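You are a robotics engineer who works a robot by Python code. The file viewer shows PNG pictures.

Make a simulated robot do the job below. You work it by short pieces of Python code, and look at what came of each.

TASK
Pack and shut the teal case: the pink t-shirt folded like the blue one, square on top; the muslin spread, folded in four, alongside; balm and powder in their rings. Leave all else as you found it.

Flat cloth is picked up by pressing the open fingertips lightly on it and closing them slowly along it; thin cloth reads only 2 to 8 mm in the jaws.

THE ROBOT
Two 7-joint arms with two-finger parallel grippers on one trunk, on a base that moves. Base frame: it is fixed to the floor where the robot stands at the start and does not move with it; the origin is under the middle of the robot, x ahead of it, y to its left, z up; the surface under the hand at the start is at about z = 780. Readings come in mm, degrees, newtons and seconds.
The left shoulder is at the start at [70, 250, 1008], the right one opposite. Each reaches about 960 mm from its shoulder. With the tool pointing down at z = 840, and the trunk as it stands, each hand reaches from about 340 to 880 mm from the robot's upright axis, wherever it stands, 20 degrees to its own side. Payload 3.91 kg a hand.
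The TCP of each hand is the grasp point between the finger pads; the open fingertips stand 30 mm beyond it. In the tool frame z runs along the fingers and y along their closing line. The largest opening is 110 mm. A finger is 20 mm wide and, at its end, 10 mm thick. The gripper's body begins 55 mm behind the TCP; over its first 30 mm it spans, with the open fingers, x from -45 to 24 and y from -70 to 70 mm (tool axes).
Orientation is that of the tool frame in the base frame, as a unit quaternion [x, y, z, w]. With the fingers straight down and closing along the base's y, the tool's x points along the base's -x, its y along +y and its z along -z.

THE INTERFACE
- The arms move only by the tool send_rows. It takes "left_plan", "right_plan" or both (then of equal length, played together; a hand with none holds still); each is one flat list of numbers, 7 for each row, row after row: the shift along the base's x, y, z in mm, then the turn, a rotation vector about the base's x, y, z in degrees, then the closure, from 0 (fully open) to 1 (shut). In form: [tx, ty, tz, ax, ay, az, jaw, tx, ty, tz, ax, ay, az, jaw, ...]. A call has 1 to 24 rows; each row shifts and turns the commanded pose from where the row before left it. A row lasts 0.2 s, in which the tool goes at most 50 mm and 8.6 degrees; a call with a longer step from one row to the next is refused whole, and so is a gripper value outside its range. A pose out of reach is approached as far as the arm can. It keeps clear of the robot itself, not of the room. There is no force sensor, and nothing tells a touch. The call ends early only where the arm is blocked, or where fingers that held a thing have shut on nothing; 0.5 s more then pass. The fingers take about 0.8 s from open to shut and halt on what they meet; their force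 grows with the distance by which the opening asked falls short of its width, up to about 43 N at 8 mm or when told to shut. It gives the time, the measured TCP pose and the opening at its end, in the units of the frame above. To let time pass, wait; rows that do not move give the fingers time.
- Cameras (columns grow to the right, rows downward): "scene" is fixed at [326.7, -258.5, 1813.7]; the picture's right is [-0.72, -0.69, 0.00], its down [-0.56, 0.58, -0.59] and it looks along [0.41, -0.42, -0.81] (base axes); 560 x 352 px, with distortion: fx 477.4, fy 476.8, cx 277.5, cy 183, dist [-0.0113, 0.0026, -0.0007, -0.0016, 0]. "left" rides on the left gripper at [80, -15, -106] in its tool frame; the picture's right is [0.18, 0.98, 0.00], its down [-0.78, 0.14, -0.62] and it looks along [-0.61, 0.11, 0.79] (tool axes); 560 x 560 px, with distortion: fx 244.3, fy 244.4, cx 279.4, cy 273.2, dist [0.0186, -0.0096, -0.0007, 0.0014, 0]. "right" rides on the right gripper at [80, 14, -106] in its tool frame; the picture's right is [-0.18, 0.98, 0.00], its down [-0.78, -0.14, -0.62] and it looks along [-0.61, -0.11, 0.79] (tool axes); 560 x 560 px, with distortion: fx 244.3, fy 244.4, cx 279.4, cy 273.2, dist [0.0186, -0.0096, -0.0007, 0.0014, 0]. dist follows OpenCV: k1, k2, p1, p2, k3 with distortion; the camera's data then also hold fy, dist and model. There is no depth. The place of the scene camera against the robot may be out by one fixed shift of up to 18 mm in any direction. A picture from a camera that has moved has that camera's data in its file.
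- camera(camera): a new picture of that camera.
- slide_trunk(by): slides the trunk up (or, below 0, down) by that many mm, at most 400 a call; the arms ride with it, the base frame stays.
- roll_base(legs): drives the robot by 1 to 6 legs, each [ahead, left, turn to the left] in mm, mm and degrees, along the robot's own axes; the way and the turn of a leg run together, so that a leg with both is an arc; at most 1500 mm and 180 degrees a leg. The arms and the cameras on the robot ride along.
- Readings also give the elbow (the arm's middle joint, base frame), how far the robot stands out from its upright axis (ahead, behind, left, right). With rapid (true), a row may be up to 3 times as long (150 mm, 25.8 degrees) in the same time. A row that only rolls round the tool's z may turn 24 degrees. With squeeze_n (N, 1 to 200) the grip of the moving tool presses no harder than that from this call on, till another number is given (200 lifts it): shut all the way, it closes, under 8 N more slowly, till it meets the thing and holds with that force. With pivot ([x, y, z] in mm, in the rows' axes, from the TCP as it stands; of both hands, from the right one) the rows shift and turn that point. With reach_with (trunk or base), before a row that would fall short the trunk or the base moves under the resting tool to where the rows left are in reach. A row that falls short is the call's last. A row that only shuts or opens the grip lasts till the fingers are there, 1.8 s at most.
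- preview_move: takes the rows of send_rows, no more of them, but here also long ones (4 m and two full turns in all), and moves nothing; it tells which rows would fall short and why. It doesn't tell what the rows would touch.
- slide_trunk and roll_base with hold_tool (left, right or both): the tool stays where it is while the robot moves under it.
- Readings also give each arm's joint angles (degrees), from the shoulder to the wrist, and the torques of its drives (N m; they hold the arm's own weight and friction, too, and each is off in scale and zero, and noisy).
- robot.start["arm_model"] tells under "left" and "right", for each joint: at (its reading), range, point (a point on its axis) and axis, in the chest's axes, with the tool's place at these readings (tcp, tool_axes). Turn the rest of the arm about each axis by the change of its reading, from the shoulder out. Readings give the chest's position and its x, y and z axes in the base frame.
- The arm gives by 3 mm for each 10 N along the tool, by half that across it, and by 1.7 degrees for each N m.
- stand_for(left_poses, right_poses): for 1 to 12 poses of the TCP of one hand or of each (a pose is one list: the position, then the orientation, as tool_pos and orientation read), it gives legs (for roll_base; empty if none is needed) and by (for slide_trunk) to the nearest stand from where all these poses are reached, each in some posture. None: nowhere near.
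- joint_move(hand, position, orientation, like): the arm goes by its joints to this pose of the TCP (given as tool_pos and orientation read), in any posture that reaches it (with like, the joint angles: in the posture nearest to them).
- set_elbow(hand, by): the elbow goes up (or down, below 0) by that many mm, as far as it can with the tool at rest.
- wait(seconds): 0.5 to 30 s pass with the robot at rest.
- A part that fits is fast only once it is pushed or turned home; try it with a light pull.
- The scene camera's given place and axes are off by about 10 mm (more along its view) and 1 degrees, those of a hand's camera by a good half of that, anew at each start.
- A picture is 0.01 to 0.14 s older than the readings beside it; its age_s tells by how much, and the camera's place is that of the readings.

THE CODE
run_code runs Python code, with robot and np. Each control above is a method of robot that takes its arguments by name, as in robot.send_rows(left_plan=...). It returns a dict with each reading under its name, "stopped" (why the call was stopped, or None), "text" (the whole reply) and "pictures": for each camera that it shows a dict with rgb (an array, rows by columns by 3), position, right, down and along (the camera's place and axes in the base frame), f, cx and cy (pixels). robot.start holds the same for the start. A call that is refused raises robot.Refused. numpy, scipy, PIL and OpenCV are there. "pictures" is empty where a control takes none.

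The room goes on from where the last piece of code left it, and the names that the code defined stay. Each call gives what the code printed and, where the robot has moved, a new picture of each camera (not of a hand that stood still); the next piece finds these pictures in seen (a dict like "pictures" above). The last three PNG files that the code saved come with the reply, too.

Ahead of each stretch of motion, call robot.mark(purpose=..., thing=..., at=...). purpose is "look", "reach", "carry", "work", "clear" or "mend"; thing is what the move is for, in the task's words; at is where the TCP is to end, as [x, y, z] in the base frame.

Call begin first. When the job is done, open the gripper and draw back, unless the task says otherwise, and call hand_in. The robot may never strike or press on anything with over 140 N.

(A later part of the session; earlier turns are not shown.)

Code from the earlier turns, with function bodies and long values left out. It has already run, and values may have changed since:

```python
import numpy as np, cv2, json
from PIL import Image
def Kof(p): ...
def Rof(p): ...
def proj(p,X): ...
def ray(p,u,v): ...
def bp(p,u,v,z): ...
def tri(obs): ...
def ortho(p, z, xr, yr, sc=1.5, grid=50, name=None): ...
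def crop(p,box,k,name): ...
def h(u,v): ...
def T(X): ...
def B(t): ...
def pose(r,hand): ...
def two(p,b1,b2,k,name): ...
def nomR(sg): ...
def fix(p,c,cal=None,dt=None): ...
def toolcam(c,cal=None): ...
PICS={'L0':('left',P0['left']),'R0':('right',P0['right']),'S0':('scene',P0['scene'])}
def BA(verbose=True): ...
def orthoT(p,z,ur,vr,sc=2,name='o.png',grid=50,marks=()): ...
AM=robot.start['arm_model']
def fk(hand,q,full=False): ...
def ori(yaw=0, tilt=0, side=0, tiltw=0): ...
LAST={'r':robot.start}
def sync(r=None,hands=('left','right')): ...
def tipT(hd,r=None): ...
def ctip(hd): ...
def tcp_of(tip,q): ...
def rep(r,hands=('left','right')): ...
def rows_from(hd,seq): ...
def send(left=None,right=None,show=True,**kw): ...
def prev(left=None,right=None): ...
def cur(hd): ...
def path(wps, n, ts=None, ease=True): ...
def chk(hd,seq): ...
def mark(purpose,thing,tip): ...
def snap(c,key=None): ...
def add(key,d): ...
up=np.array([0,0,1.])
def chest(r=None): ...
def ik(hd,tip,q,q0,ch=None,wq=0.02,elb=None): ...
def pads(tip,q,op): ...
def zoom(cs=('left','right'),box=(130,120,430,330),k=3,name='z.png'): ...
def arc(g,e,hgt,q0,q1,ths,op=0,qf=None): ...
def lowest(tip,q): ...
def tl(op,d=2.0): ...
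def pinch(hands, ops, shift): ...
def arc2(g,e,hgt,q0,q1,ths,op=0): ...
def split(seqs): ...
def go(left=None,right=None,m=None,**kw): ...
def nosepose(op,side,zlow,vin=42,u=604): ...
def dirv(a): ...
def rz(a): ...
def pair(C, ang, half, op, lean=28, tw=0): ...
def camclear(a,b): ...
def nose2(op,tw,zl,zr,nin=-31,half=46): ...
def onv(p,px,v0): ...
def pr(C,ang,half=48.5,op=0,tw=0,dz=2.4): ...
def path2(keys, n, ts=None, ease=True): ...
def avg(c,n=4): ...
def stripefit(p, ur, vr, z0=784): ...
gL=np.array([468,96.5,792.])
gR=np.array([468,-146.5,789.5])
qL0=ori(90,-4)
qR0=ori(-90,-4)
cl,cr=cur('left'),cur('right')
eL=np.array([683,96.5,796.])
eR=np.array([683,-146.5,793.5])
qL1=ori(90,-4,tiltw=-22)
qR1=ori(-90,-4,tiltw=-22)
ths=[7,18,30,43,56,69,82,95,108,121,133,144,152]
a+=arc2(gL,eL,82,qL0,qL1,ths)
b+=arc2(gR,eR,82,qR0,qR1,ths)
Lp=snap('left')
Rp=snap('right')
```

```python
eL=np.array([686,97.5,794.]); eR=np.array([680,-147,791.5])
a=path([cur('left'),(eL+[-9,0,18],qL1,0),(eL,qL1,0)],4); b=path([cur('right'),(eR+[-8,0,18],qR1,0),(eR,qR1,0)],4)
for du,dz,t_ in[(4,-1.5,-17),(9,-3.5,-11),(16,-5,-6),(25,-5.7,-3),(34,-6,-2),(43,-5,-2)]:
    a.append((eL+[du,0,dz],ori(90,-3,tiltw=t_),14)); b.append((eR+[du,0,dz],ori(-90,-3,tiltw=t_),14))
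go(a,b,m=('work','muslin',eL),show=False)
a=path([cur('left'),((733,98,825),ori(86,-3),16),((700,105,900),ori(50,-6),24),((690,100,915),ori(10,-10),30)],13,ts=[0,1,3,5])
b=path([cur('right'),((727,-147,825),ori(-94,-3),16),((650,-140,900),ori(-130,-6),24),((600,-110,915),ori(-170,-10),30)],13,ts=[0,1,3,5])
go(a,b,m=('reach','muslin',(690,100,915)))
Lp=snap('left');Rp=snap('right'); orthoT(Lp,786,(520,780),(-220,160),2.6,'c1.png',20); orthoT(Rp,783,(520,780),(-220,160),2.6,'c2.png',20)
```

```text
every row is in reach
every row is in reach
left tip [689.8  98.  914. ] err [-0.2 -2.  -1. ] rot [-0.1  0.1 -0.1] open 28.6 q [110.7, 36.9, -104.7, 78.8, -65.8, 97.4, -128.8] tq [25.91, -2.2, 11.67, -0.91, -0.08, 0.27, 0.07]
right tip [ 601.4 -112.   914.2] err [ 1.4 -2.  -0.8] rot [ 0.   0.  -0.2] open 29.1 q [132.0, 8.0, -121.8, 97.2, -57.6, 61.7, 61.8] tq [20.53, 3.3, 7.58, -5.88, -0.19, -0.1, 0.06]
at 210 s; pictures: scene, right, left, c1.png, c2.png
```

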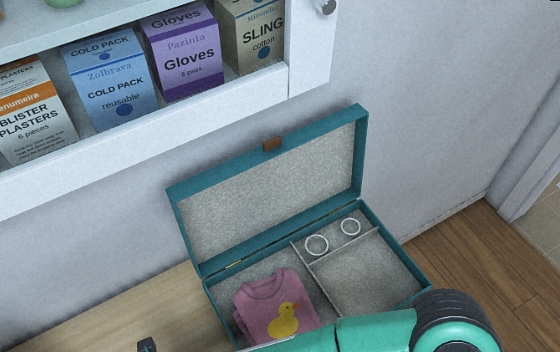

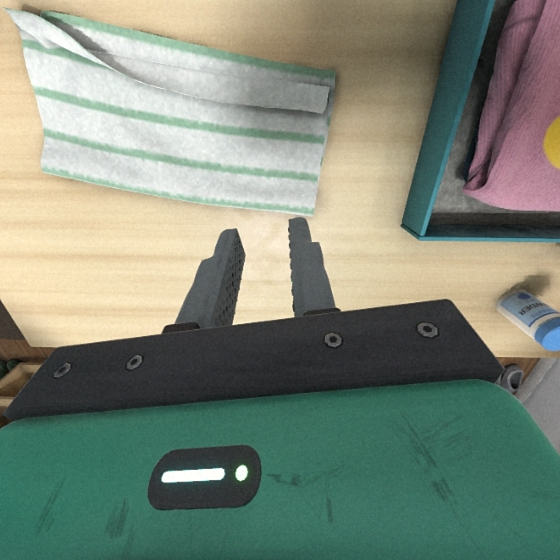

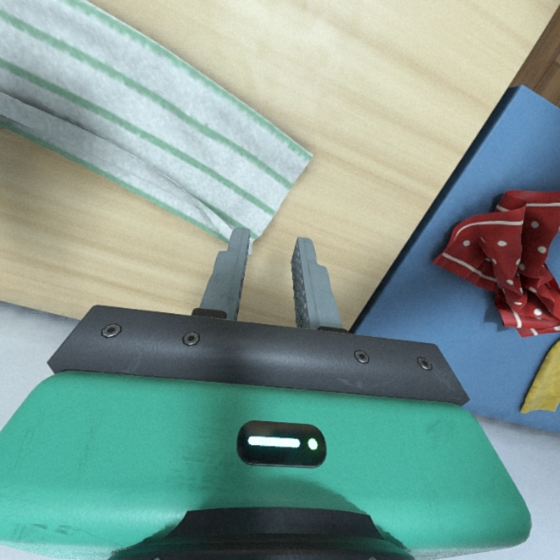

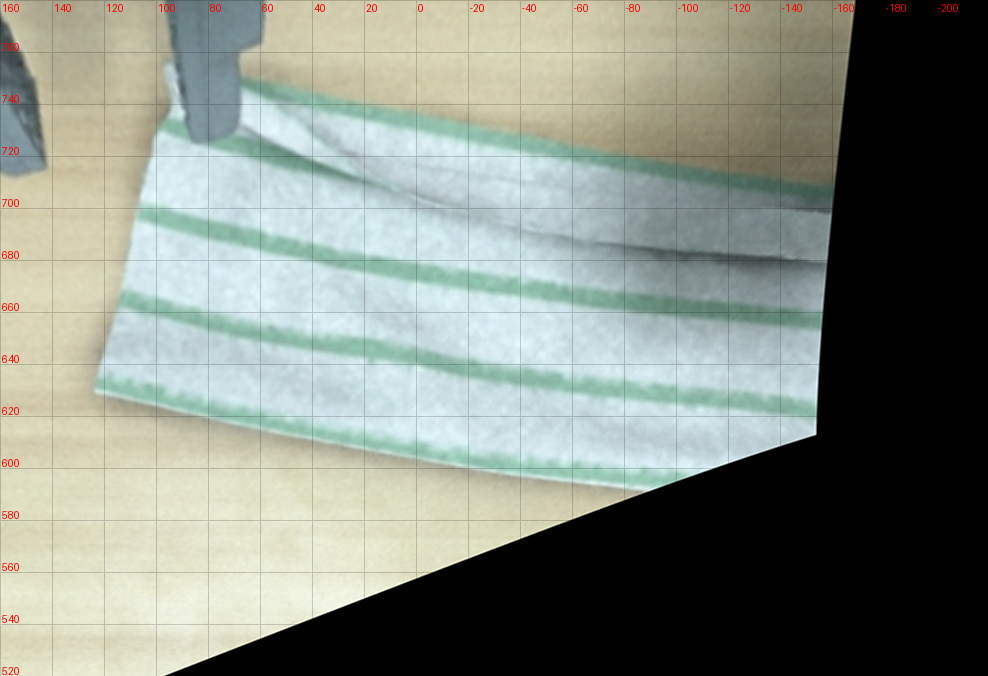

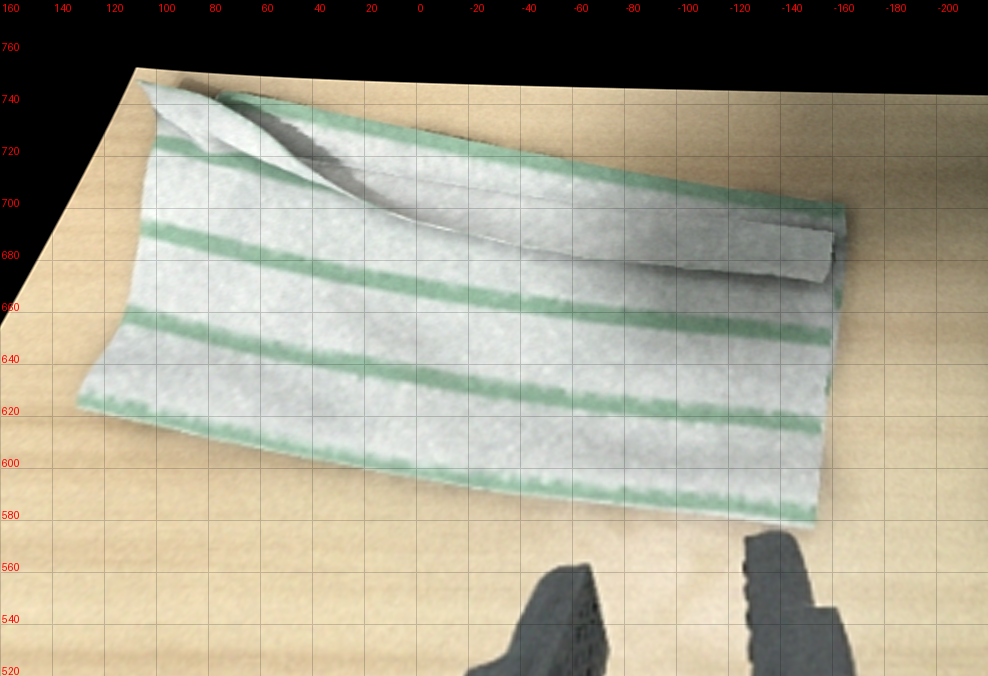

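```python
def flick(P,ang,z,yaw0,lean=0,travel=50,op0=12,tilt0=0.8,tilt1=-0.2,n=6):
    # P: start of the moving finger's centre; ang: direction in which it moves; the other finger stays and pins
    d=dirv(ang); pin=np.array([P[0],P[1],z])-d*(op0+10); out=[]
    for s in np.linspace(0,1,n+1):
        o=op0+travel*s; out.append((pin+d*(o+10)/2,rz(ang)*ori(yaw0,-lean,tiltw=tilt0+(tilt1-tilt0)*s),o))
    return out
F=flick((665,-130),-5,780.3,-90,travel=52)
b=path([cur('right'),(F[0][0]+[-15,5,75],ori(-118,-3),16),(F[0][0]+15*up,F[0][1],12)],10)+[(F[0][0]+z*up,F[0][1],12) for z in(7,2,0)]+F[1:]
a=path([cur('left'),((680,205,950),ori(0,-10,side=10),30)],10); a+=[a[-1]]*(len(b)-len(a))
go(a,b,m=('mend','muslin',F[-1][0]))
zoom(('right',),box=(100,0,460,330),k=3); orthoT(snap('left'),786,(540,780),(-220,160),2.6,'c1.png',20)
```

```text
every row is in reach
left tip [679.7 203.8 948.7] err [-0.3 -1.2 -1.3] rot [ 0.1  0.2 -0.3] open 28.6 q [111.9, 48.2, -101.7, 75.7, -63.5, 102.3, -151.1] tq [23.53, -3.88, 11.28, -0.57, 0.17, 0.14, 0.06]
right tip [ 680.  -132.5  782.3] err [ 0.  -1.2  2. ] rot [ 0.  -0.3  0.1] open 64.2 q [107.6, 8.3, -117.1, 78.7, -67.1, 70.4, -23.5] tq [23.52, 0.58, 7.18, -2.8, -0.34, -0.14, 0.09]
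at 214 s; pictures: scene, right, left, z.png, c1.png
```

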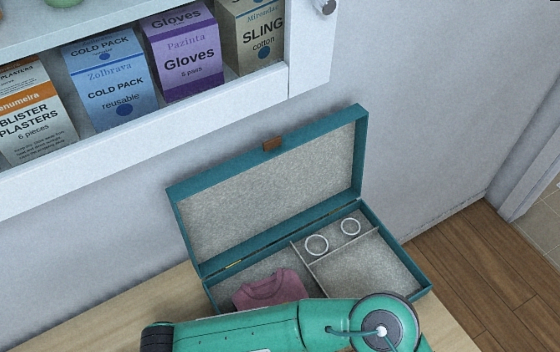

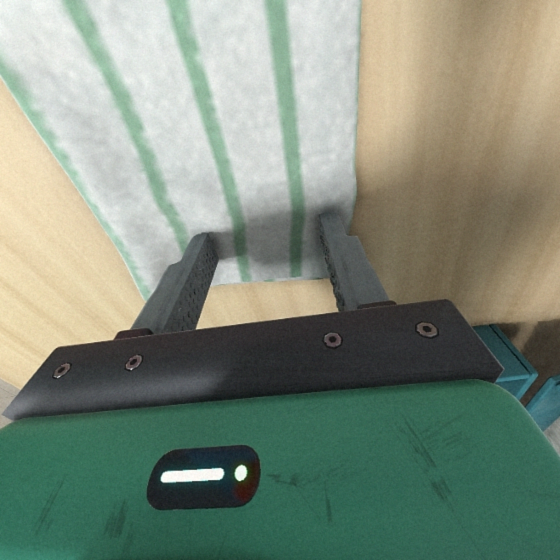

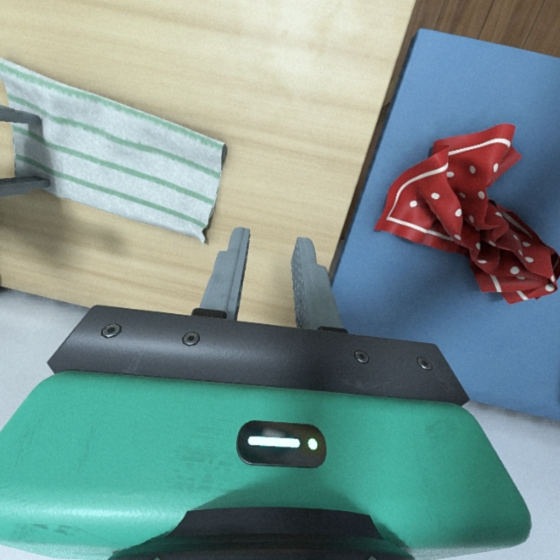

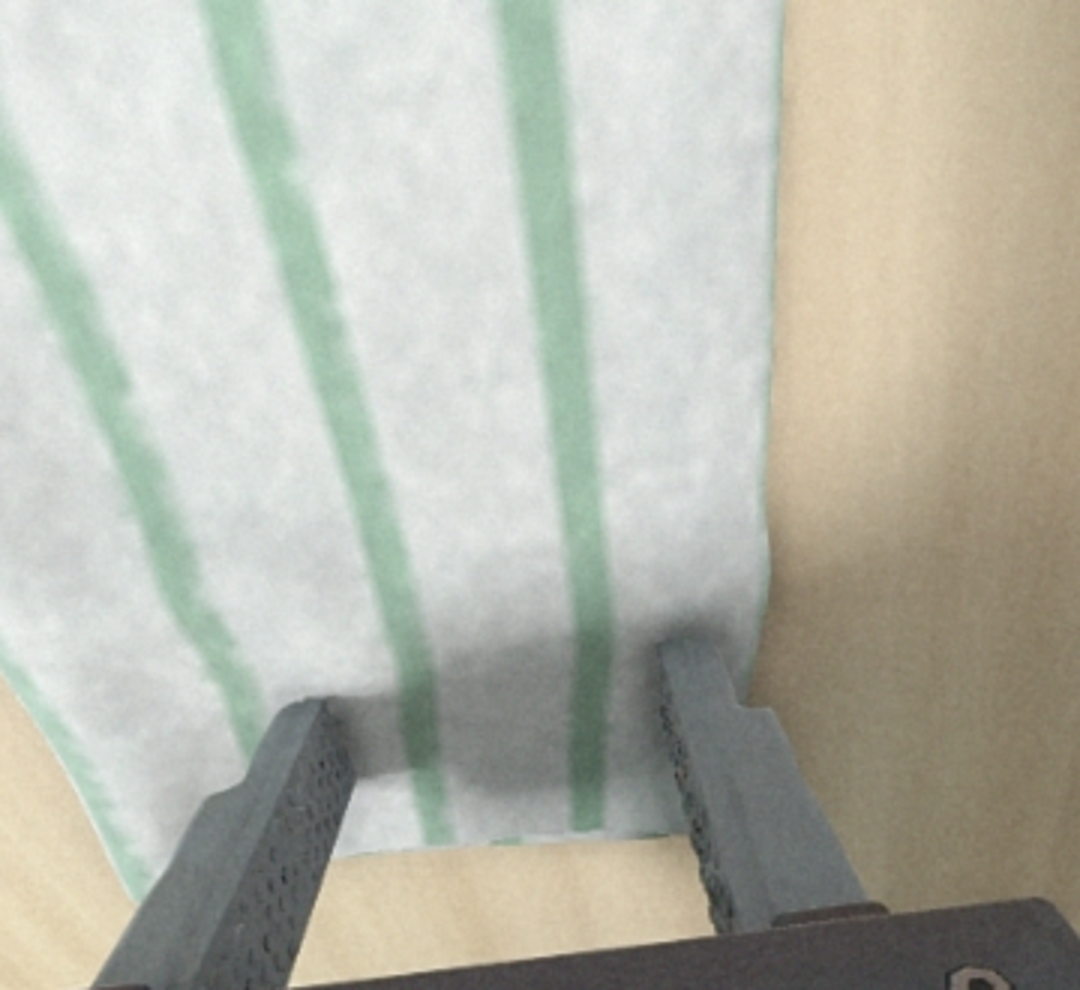

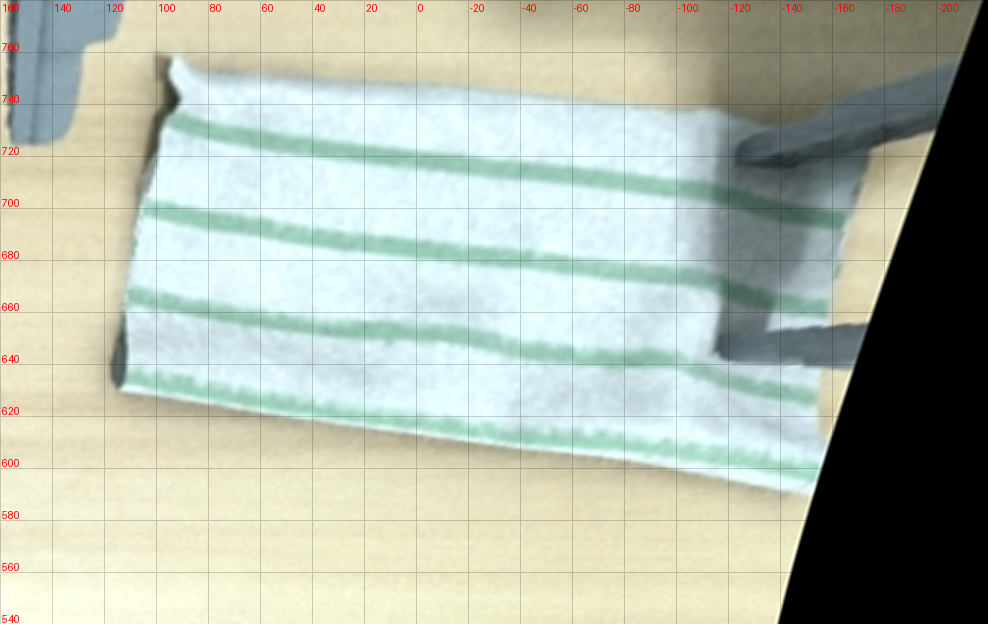

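```python
print(cur('left')[0],cur('right')[0]); rep(LAST['r'])
```

```text
[680. 205. 950.] [ 679.9 -131.3  780.3]
left tip [679.7 203.8 948.7] err [-0.3 -1.2 -1.3] rot [ 0.1  0.2 -0.3] open 28.6 q [111.9, 48.2, -101.7, 75.7, -63.5, 102.3, -151.1] tq [23.53, -3.88, 11.28, -0.57, 0.17, 0.14, 0.06]
right tip [ 680.  -132.5  782.3] err [ 0.  -1.2  2. ] rot [ 0.  -0.3  0.1] open 64.2 q [107.6, 8.3, -117.1, 78.7, -67.1, 70.4, -23.5] tq [23.52, 0.58, 7.18, -2.8, -0.34, -0.14, 0.09]
at 214 s; pictures: none, as the robot has not moved
```

```python
ps=avg('scene'); pl=avg('left'); prr=avg('right')
Image.fromarray(ps['rgb']).resize((1120,704),Image.BICUBIC).save('s.png')
_=orthoT(pl,785,(520,820),(-220,200),2.2,'ol.png')
Image.fromarray(np.hstack([pl['rgb'],prr['rgb']])).save('h.png')
```

```text
at 214 s; pictures: s.png, ol.png, h.png
```

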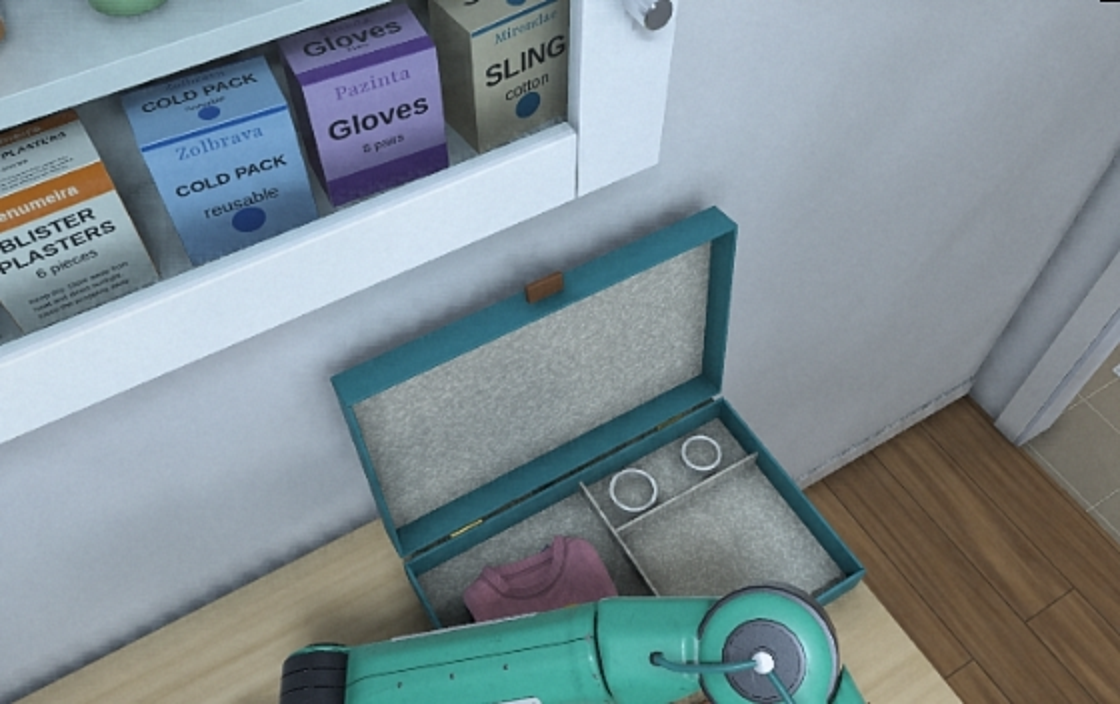

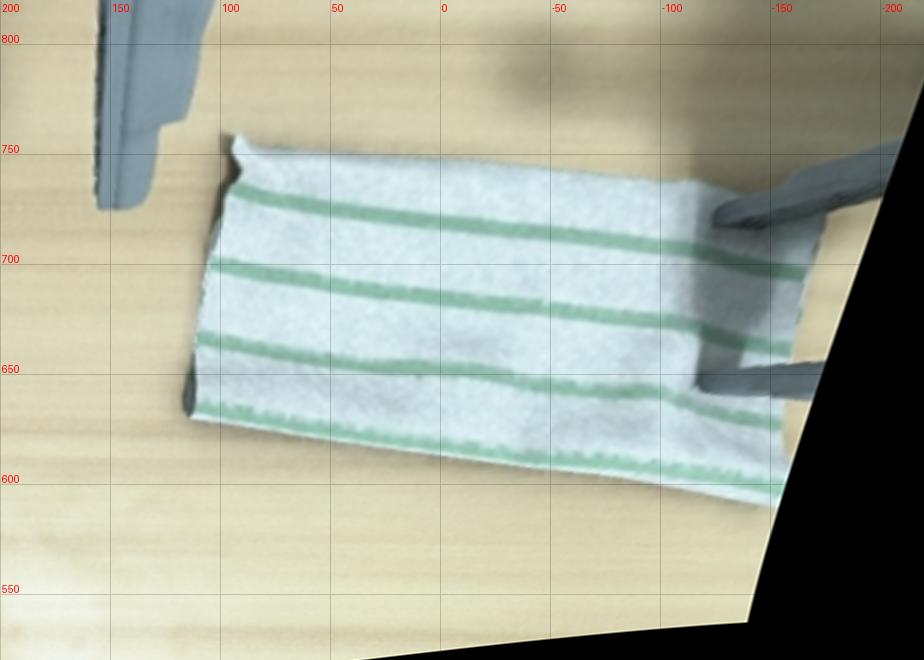

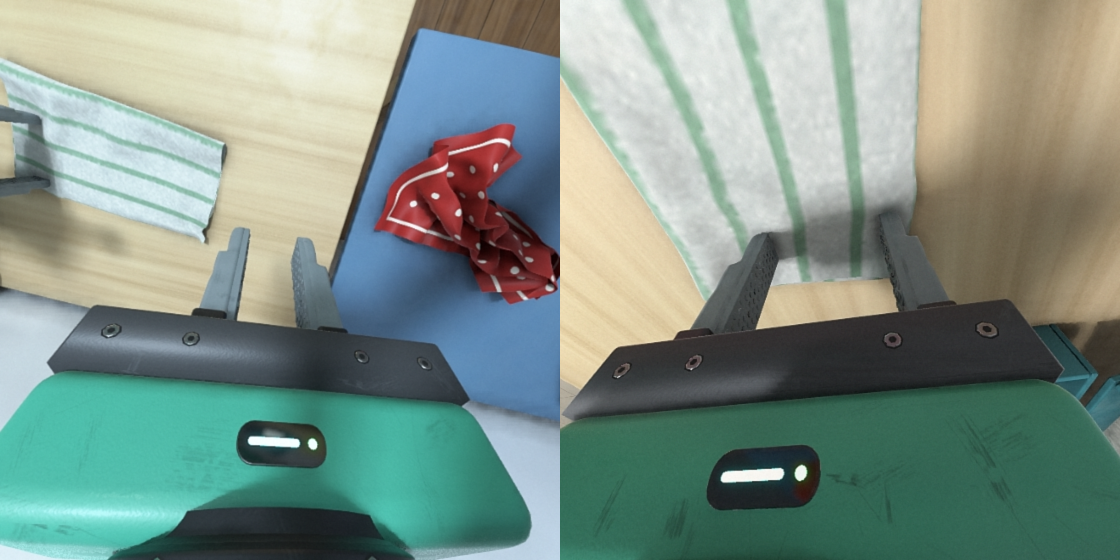

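```python
print(LAST['r']['text'][:2500])
print(list(PICS.keys()))
for hd in ('left','right'): print(hd, AM[hd]['range'], np.round(AM[hd]['point']), AM[hd]['tcp'])
sp=robot.start['pictures']
Image.fromarray(np.hstack([sp['left']['rgb'],sp['right']['rgb']])).save('h.png')
for k,(c,p) in PICS.items(): print(k,c,np.round(T(np.array(p['position']))),np.round(T(np.array(p['along'])),2))
```

```text
time: 214.4
left_tool_pos: [715.1, 39.5, 977.8]
left_orientation: [0.129, 0.984, -0.075, -0.099]
left_opening: 28.6
left_joint angles: [111.9, 48.2, -101.7, 75.7, -63.5, 102.3, -151.1]
left_joint torques: [23.53, -3.88, 11.28, -0.57, 0.17, 0.14, 0.06]
left_elbow: [464.1, 289.9, 1109.0]
right_tool_pos: [628.7, -290.9, 812.3]
right_orientation: [0.813, 0.583, 0.001, 0.0]
right_opening: 64.2
right_joint angles: [107.6, 8.3, -117.1, 78.7, -67.1, 70.4, -23.5]
right_joint torques: [23.52, 0.58, 7.18, -2.8, -0.34, -0.14, 0.09]
right_elbow: [373.0, -539.0, 1119.0]
left joints allow a turn about the tool's z of: [20.0, -330.0]
right joints allow a turn about the tool's z of: [210.0, -150.0]
trunk travel left (down, up): [-442.0, 498.0]
robot x, y, heading: [8.9, -144.1, -14.4]
stands out: [730.0, 290.0, 610.0, 370.0]
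chest position: [12.0, -144.8, 1007.3]
chest axes: [[0.9682, -0.2501, -0.004], [0.2501, 0.9682, -0.0014], [0.0042, 0.0003, 1.0]]
['L0', 'R0', 'S0', 'L1', 'R1', 'S1', 'L2', 'R2']
left [[-66.0, 170.0], [-23.0, 147.0], [-147.0, 147.0], [2.0, 144.0], [-164.0, 164.0], [-115.0, 115.0], [-172.0, 172.0]] [[ 67. 176.   0.]
 [ 67. 252.   0.]
 [165. 280.  63.]
 [397. 327. 214.]
 [439. 218. 241.]
 [492. -25. 277.]
 [493. -26. 222.]] [494.1, -26.7, 86.7]
right [[-66.0, 170.0], [-23.0, 147.0], [-147.0, 147.0], [2.0, 144.0], [-164.0, 164.0], [-115.0, 115.0], [-172.0, 172.0]] [[  67. -173.    1.]
 [  67. -248.    1.]
 [  48. -343.   72.]
 [  19. -561.  246.]
 [ 127. -541.  295.]
 [ 355. -465.  371.]
 [ 355. -466.  316.]] [356.3, -466.9, 181.1]
L0 left [ 417.   57. 1197.] [ 0.6  0.2 -0.8]
R0 right [ 383. -376. 1290.] [ 0.6  0.  -0.8]
S0 scene [ 379. -173. 1814.] [ 0.5 -0.3 -0.8]
L1 left [ 461.  -43. 1198.] [ 0.6  0.1 -0.8]
R1 right [ 321. -455. 1291.] [ 0.6 -0.1 -0.8]
S1 scene [ 379. -173. 1814.] [ 0.5 -0.3 -0.8]
L2 left [369.  25. 940.] [ 0.6  0.5 -0.6]
R2 right [ 409. -101. 1004.] [ 0.8 -0.1 -0.6]
at 214 s; pictures: h.png
```

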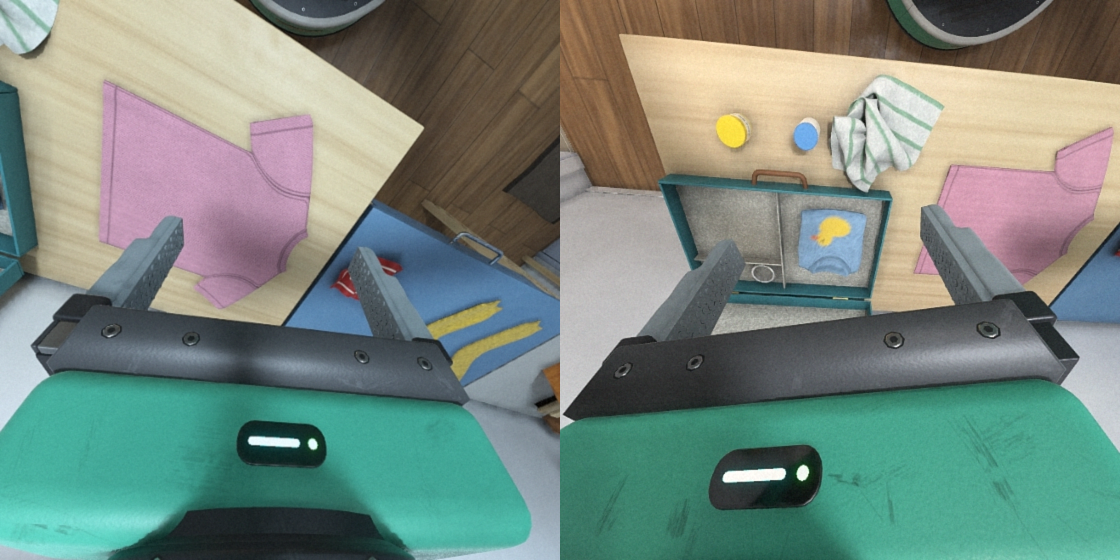

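```python
_=orthoT(fix(PICS['R1'][1],'right'),0,(-200,900),(-1400,200),0.6,'o.png',grid=200)
def chain(hd,qj,ch):
    c,A=ch; p,ax,pts=fk(hd,qj,True); W=[T(A@x+c) for x in pts]; return [W[1],W[3],W[5],T(A@p+c)]
def segd(a0,a1,b0,b1):
    s=np.linspace(0,1,25)[:,None]; return np.linalg.norm((a0+(a1-a0)*s)[:,None]-(b0+(b1-b0)*s)[None],axis=-1).min()
def chestat(u,v,hd_deg,z=1007.3):
    A=rz(hd_deg-13.8).as_matrix(); return B(np.array([u,v,z]))+A@[3,0,0],A
def b2b(C,ang,half,op,lf=0,ln=18,side=0):
    # back to back along the line of direction ang: left hand far, right hand near
    C=np.asarray(C,float); e=dirv(ang)
    return (C+half*e,rz(ang)*ori(180,lf,side=side),op),(C-half*e,rz(ang)*ori(0,ln,side=side),op)
def test(ps_,ch,ql,qr):
    l,r_=ps_; ql,el,eL=ik('left',l[0],l[1],ql,ch); qr,er,eR=ik('right',r_[0],r_[1],qr,ch)
    a_=chain('left',ql,ch); b_=chain('right',qr,ch)
    print(' L',np.round(ql),el,np.round(eL),' R',np.round(qr),er,np.round(eR),' foreL-wristR',round(segd(a_[1],a_[2],b_[2],b_[3])),'fore-fore',round(segd(a_[1],a_[2],b_[1],b_[2])),'wr',round(np.linalg.norm(a_[2]-b_[2])))
    return ql,qr
r0=LAST['r']; qL=np.array(r0['left_joint angles']); qR=np.array(r0['right_joint angles'])
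qL0=qL.copy(); qL0[6]+=171; qR0=qR.copy(); qR0[6]+=87
ch=chest()
print('pinch'); qa,qb=test(b2b([676,-29,783],-8.5,48,40),ch,qL0,qR0)
print('lift'); qa,qb=test(b2b([660,-29,975],0,48,40),ch,qa,qb)
for bs in [(43,-450,0),(43,-560,0),(43,-450,-20),(43,-350,-25),(43,-560,-15)]:
    print(bs); ch2=chestat(*bs)
    q1,q2=test(b2b([657,-452,965],0,48,0),ch2,qa,qb)
    q1,q2=test(b2b([657,-640,798],0,48,0,side=-30),ch2,q1,q2)
```

```text
pinch
 L [ 100.   23. -106.   78.  -79.   80.   45.] 0.0 [ 490.  245. 1063.]  R [ 110.   -4. -115.   87.  -86.   67.  -83.] 0.0 [ 488. -345. 1136.]  foreL-wristR 114 fore-fore 114 wr 164
lift
 L [ 114.   23. -100.   75.  -69.   95.   51.] 0.0 [ 464.  247. 1154.]  R [ 123.    2. -102.   86.  -75.   79.  -99.] 0.0 [ 451. -386. 1220.]  foreL-wristR 119 fore-fore 123 wr 164
(43, -450, 0)
 L [112.   9. -99.  66. -68.  94.  56.] 0.0 [ 484. -156. 1154.]  R [ 123.   18. -105.  101.  -77.   78. -100.] 0.0 [ 437. -805. 1218.]  foreL-wristR 128 fore-fore 131 wr 164
 L [  89.  -22.  -90.   41. -106.  105.   59.] 56.4 [ 477. -367. 1003.]  R [ 105.   60. -113.  118.  -88.   43. -119.] 0.0 [  325. -1035.  1057.]  foreL-wristR 127 fore-fore 137 wr 138
(43, -560, 0)
 L [ 113.   22. -101.   75.  -69.   94.   52.] 0.0 [ 462. -174. 1151.]  R [ 122.    3. -103.   88.  -75.   79.  -98.] 0.0 [ 455. -810. 1218.]  foreL-wristR 120 fore-fore 123 wr 164
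 L [  98.  -20. -115.   39.  -80.  104.   55.] 0.0 [ 481. -462. 1051.]  R [ 103.   45. -110.  118.  -98.   43.  -98.] 0.0 [  404. -1078.  1067.]  foreL-wristR 121 fore-fore 129 wr 164
(43, -450, -20)
 L [ 117.   39. -104.   88.  -69.   94.   68.] 0.0 [ 550. -118. 1150.]  R [ 120.   -4.  -98.   84.  -76.   76. -113.] 0.0 [ 366. -777. 1205.]  foreL-wristR 144 fore-fore 149 wr 164
 L [  98.   -5. -115.   47.  -77.  106.   67.] 0.0 [ 547. -422. 1059.]  R [  95.   32. -102.  101.  -81.   46. -129.] 0.0 [  287. -1008.  1039.]  foreL-wristR 138 fore-fore 147 wr 164
(43, -350, -25)
 L [ 116.   33. -104.   83.  -69.   93.   73.] 0.0 [ 582. -104. 1156.]  R [ 119.    2.  -99.   87.  -76.   75. -121.] 0.0 [ 323. -751. 1198.]  foreL-wristR 150 fore-fore 155 wr 164
 L [  90.  -22. -108.    8.  -91.  111.   51.] 3.0 [ 472. -457. 1000.]  R [  92.   34.  -97.   93.  -73.   53. -147.] 0.0 [ 226. -936. 1018.]  foreL-wristR 112 fore-fore 125 wr 162
(43, -560, -15)
 L [ 117.   45. -103.   91.  -71.   96.   60.] 0.0 [ 503. -145. 1139.]  R [ 121.  -14.  -98.   75.  -74.   78. -108.] 0.0 [ 396. -792. 1201.]  foreL-wristR 132 fore-fore 137 wr 164
 L [ 102.    5. -115.   65.  -79.  103.   69.] 0.0 [ 560. -422. 1080.]  R [  98.   25. -104.  105.  -91.   43. -109.] 0.0 [  362. -1060.  1058.]  foreL-wristR 143 fore-fore 150 wr 164
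at 214 s; pictures: o.png
```

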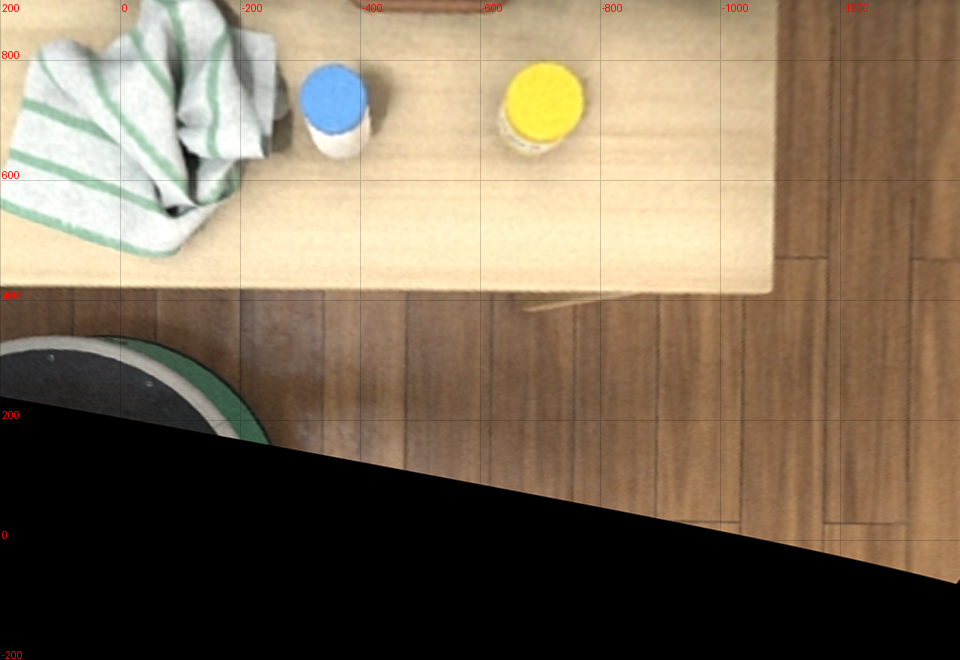

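```python
Lh,Rh=b2b([676,-29,850],-8.5,50,40,lf=3,ln=18)
cl,cr=cur('left'),cur('right')
wl=[cl,((698,175,935),ori(58,-4,side=6),33),((728,95,900),ori(126,2,side=3),37),Lh]
wr=[cr,(cr[0]+up*28,cr[1],64),((632,-92,858),ori(-32,12),48),Rh]
sl_=path(wl,24,ts=[0,.34,.72,1],ease=False); sr_=path(wr,24,ts=[0,.12,.62,1],ease=False)
r=go(sl_,sr_,m=('reach','muslin',Lh[0]))
pl=avg('left'); prr=avg('right')
_=orthoT(pl,785,(540,800),(-220,160),2.4,'ol.png'); _=orthoT(prr,783,(540,800),(-220,160),2.4,'or.png')
```

```text
every row is in reach
left tip [725.7 -38.3 849.9] err [ 0.2 -2.  -0.1] rot [-0.1  0.3  0. ] open 40.8 q [114.7, 17.3, -122.6, 74.1, -57.6, 77.2, 37.5] tq [27.13, -0.18, 10.12, -2.37, -0.32, -0.07, 0.11]
right tip [626.6 -23.  849. ] err [ 0.1 -1.4 -1. ] rot [-0.   0.3 -0.1] open 41.6 q [113.6, -1.9, -109.2, 87.1, -83.0, 73.5, -85.6] tq [22.93, 3.68, 8.6, -3.29, -0.4, -0.1, 0.16]
at 220 s; pictures: scene, right, left, ol.png, or.png
```

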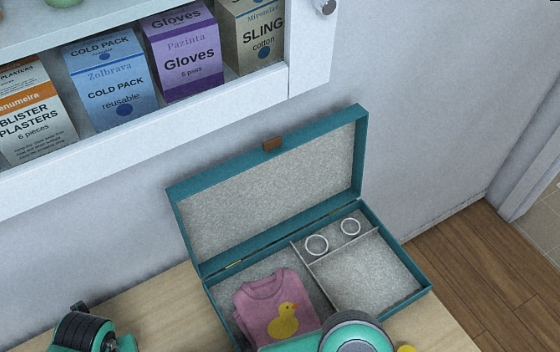

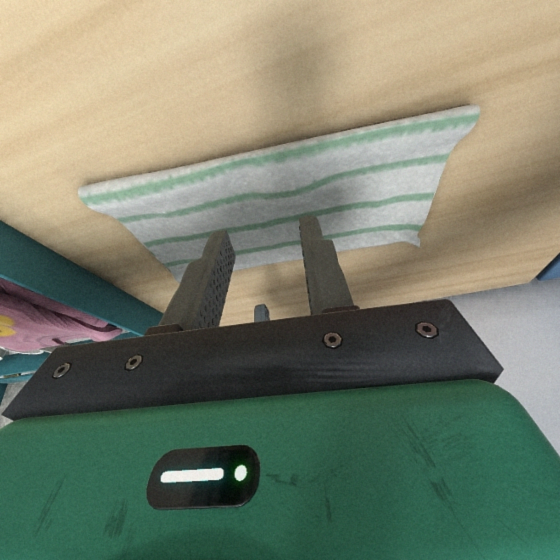

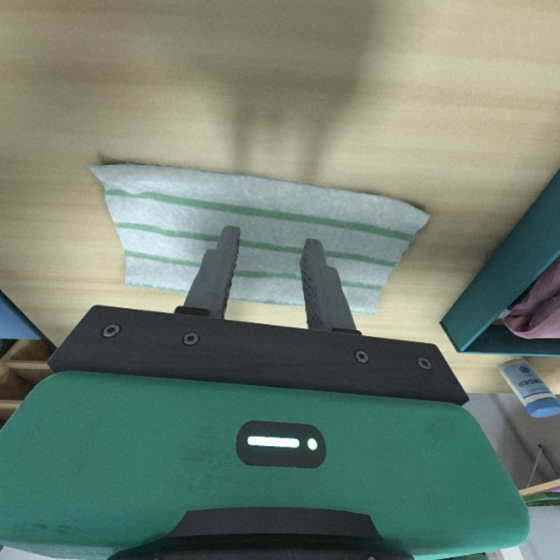

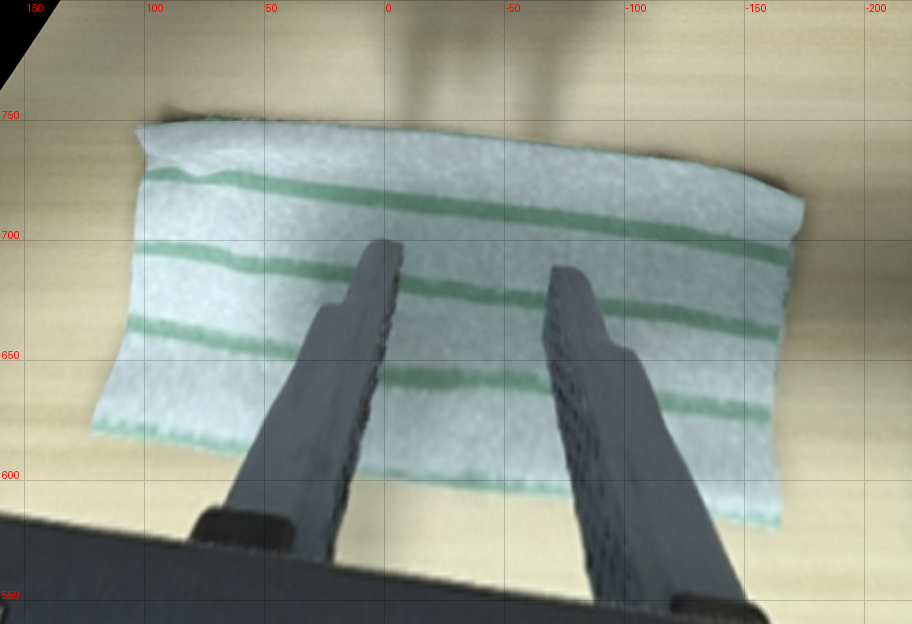

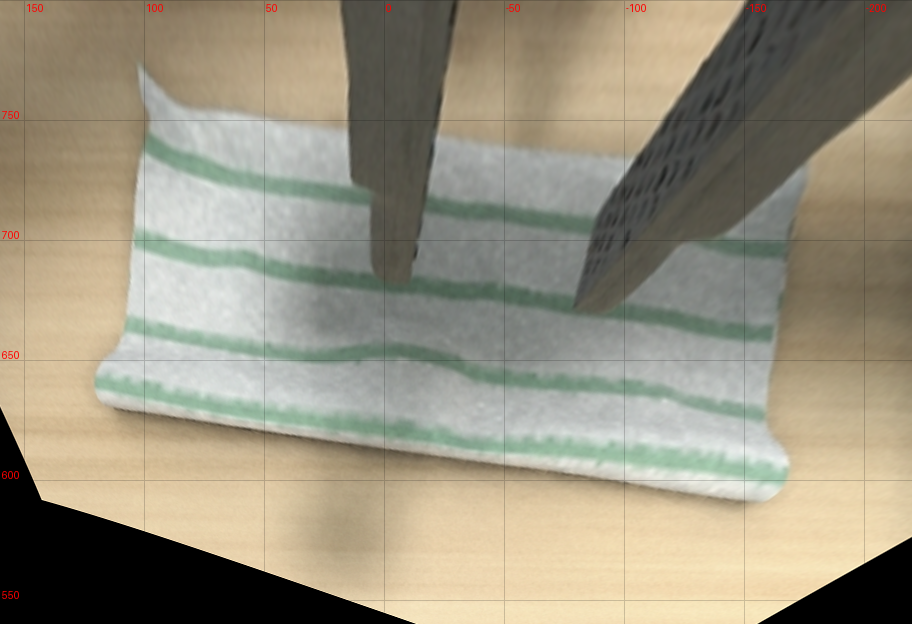

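```python
Lh,Rh=b2b([677,-28.3,782],-7.3,47,40,lf=1,ln=18)
Rh=(Rh[0]+up*0.5,Rh[1],40)
sl_=path([cur('left'),(Lh[0]+up*10,Lh[1],40),Lh],5,ts=[0,.65,1]); sr_=path([cur('right'),(Rh[0]+up*10,Rh[1],40),Rh],5,ts=[0,.65,1])
r=go(sl_,sr_,m=('reach','muslin',Lh[0]))
zoom()
```

```text
every row is in reach
left tip [723.7 -36.7 785.5] err [ 0.1 -2.5  3.5] rot [-0.4 -0.3  0.1] open 39.5 q [110.7, 18.1, -124.8, 77.7, -62.7, 69.0, 41.7] tq [22.36, -1.21, 6.62, -0.92, -0.23, 0.15, 0.02]
right tip [631.  -24.2 784.9] err [ 0.6 -1.9  2.4] rot [ 0.1  0.1 -0.2] open 39.5 q [108.4, -2.9, -113.0, 87.0, -88.3, 69.0, -84.0] tq [20.05, 2.34, 6.95, -2.29, 0.02, -0.02, 0.03]
at 221 s; pictures: scene, right, left, z.png
```

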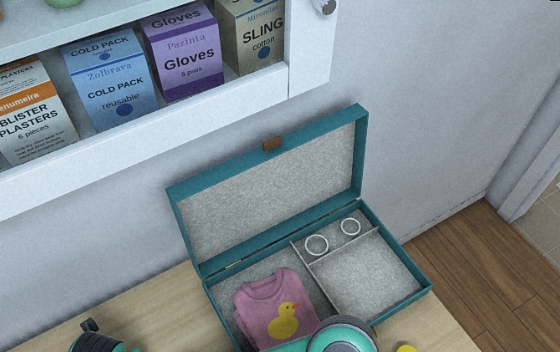

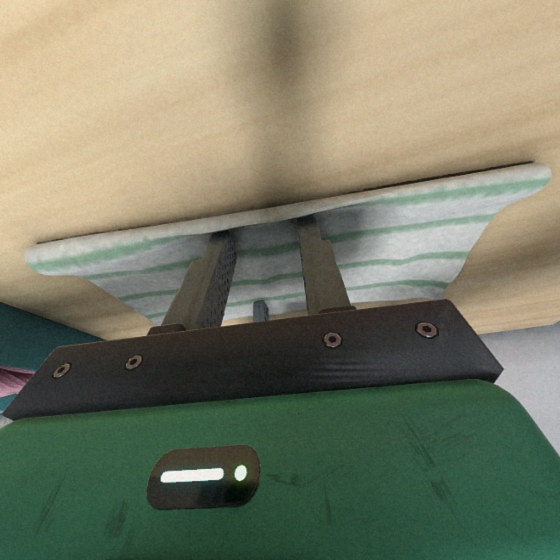

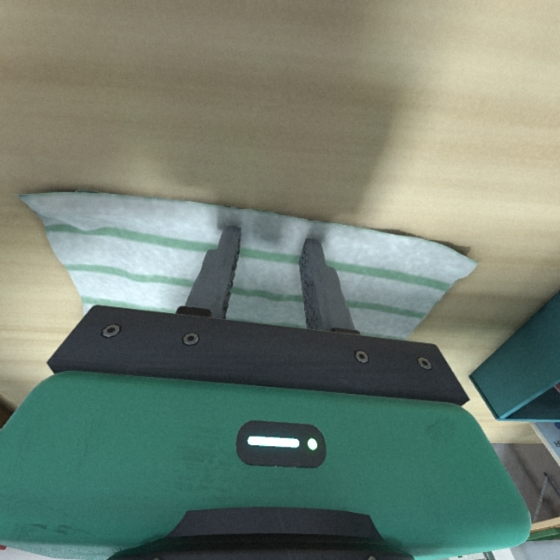

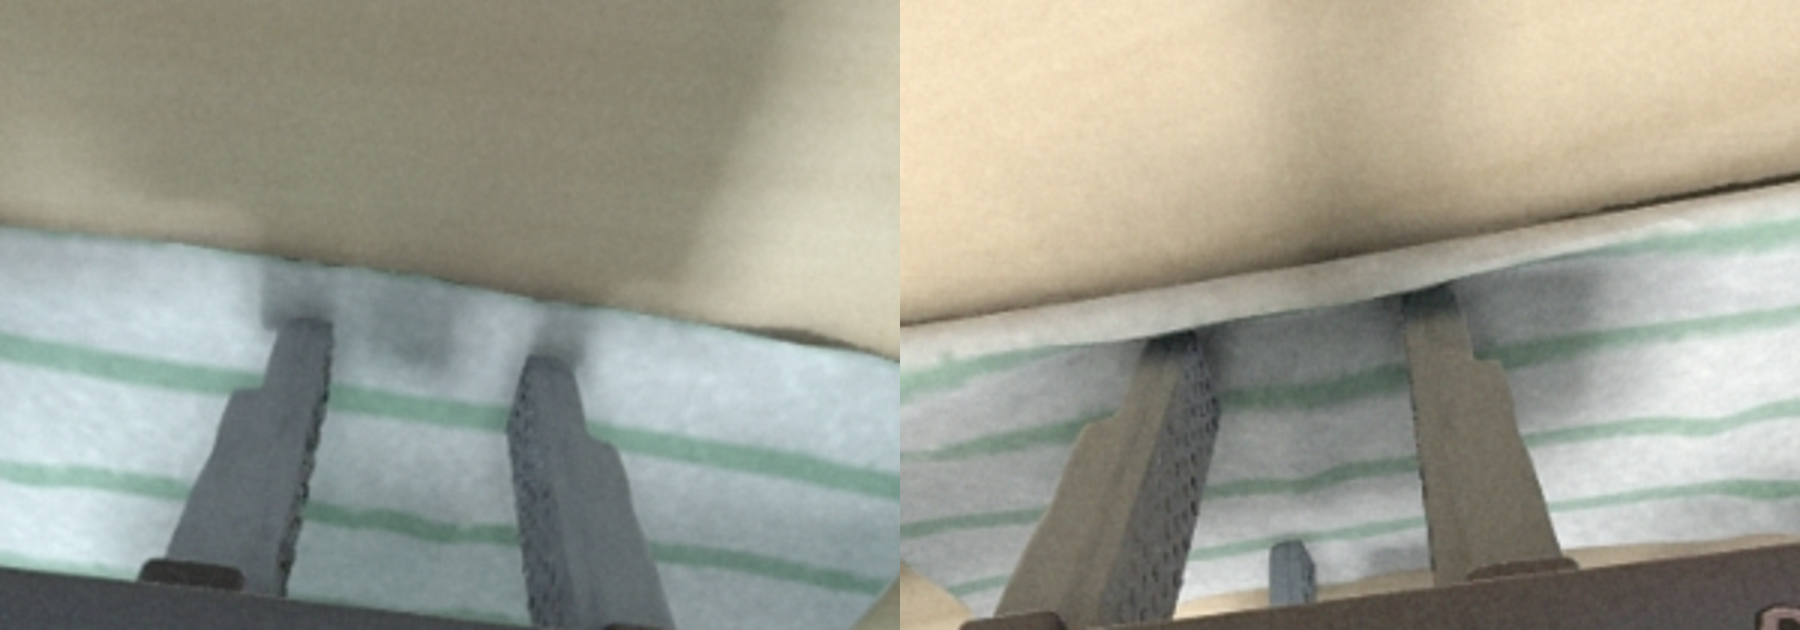

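```python
cl,cr=cur('left'),cur('right')
ops=[36,32,28,24,20,16,12,8,0,0]
mark('work','muslin',cl[0])
r=send([(cl[0]+up*0.4,cl[1],o) for o in ops],[(cr[0]-up*0.4,cr[1],o) for o in ops])
zoom()
```

```text
left tip [723.5 -36.9 785.6] err [-0.1 -2.7  3.2] rot [-0.1 -0.1 -0.2] open 2.3 q [110.6, 17.9, -124.7, 77.4, -62.5, 69.5, 41.3] tq [22.88, -0.43, 6.14, -1.98, -0.65, -0.07, 0.1]
right tip [631.8 -24.6 784.9] err [ 1.4 -2.2  2.8] rot [ 0.1 -0.3 -0.2] open 2.3 q [108.4, -2.8, -113.1, 87.2, -88.7, 68.9, -83.6] tq [18.89, 0.39, 6.66, -1.21, 0.44, -0.11, 0.09]
at 225 s; pictures: scene, right, left, z.png
```

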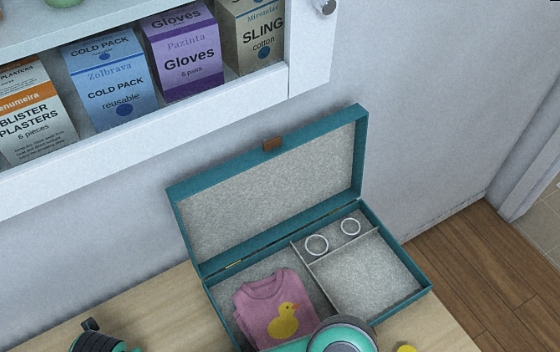

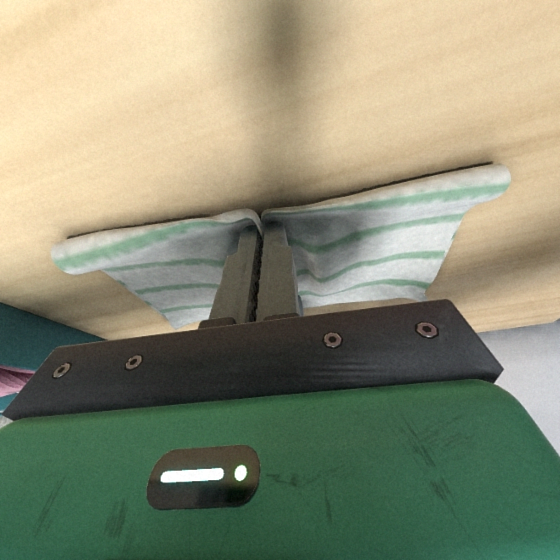

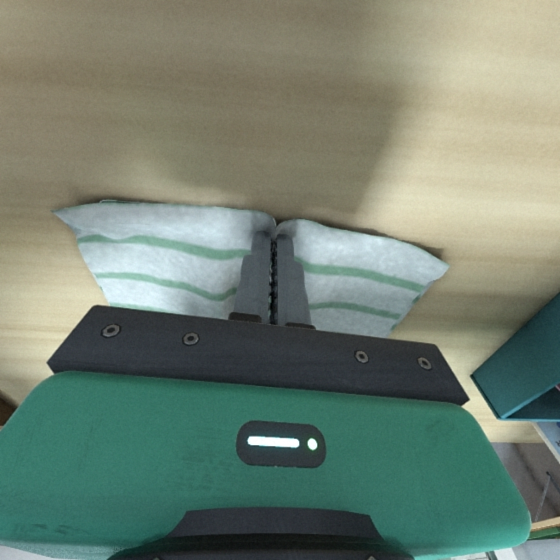

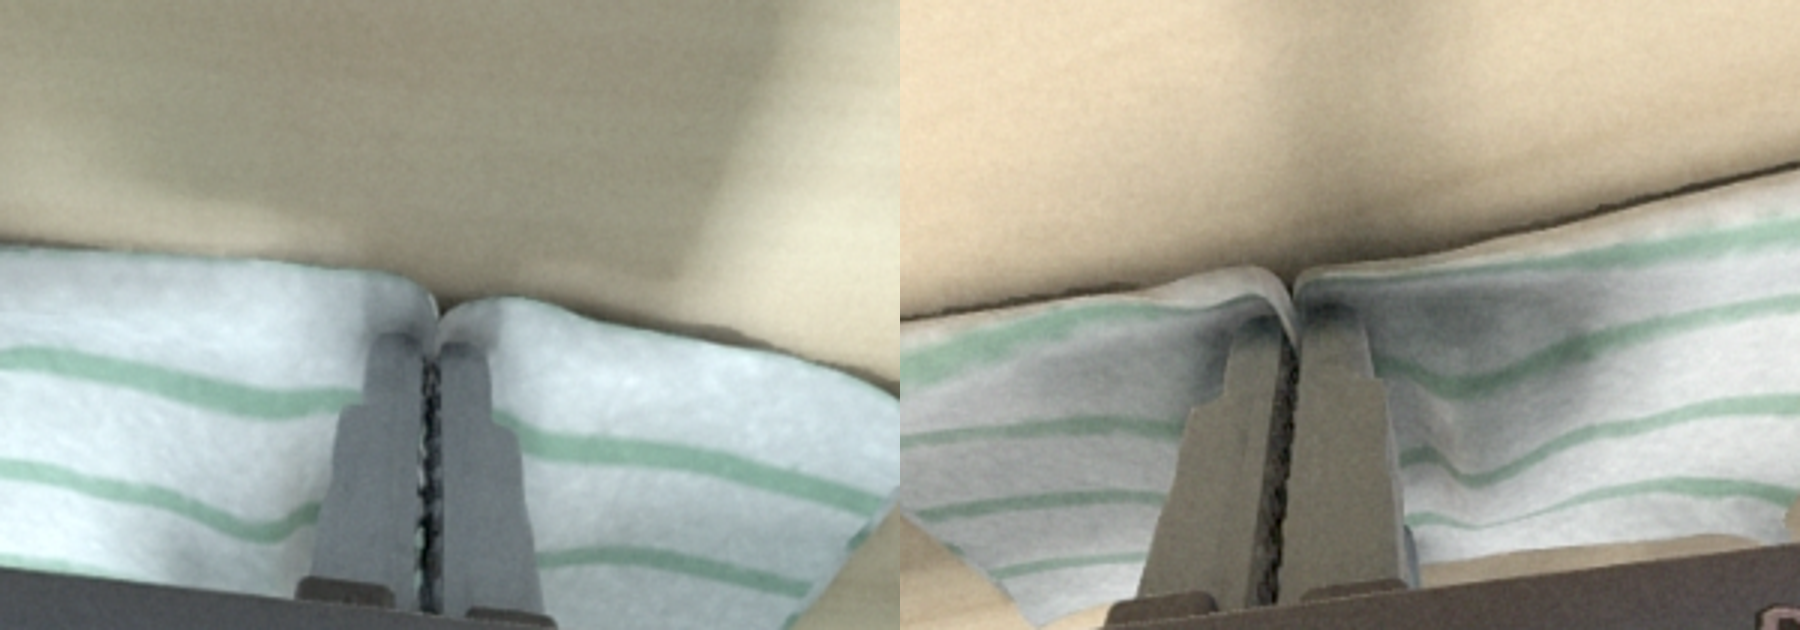

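```python
cl,cr=cur('left'),cur('right')
zs=[6,14,24,36]
mark('carry','muslin',cl[0]+up*190)
r=send([(cl[0]+up*z,cl[1],0) for z in zs],[(cr[0]+up*z,cr[1],0) for z in zs])
zoom(box=(110,130,450,330),k=3)
```

```text
left tip [723.2 -36.8 817.7] err [-0.4 -2.5 -0.7] rot [ 0.2  0.1 -0.2] open 2.1 q [113.0, 18.3, -123.4, 77.3, -61.2, 72.6, 40.9] tq [27.54, -0.31, 10.32, -2.51, -0.4, -0.13, 0.08]
right tip [630.9 -23.9 817.7] err [ 0.6 -1.5 -0.4] rot [ 0.2 -0.2 -0.2] open 2.1 q [111.4, -2.3, -111.4, 87.4, -85.7, 70.6, -85.1] tq [22.66, 2.78, 9.15, -3.0, -0.12, -0.07, 0.05]
at 227 s; pictures: scene, right, left
```

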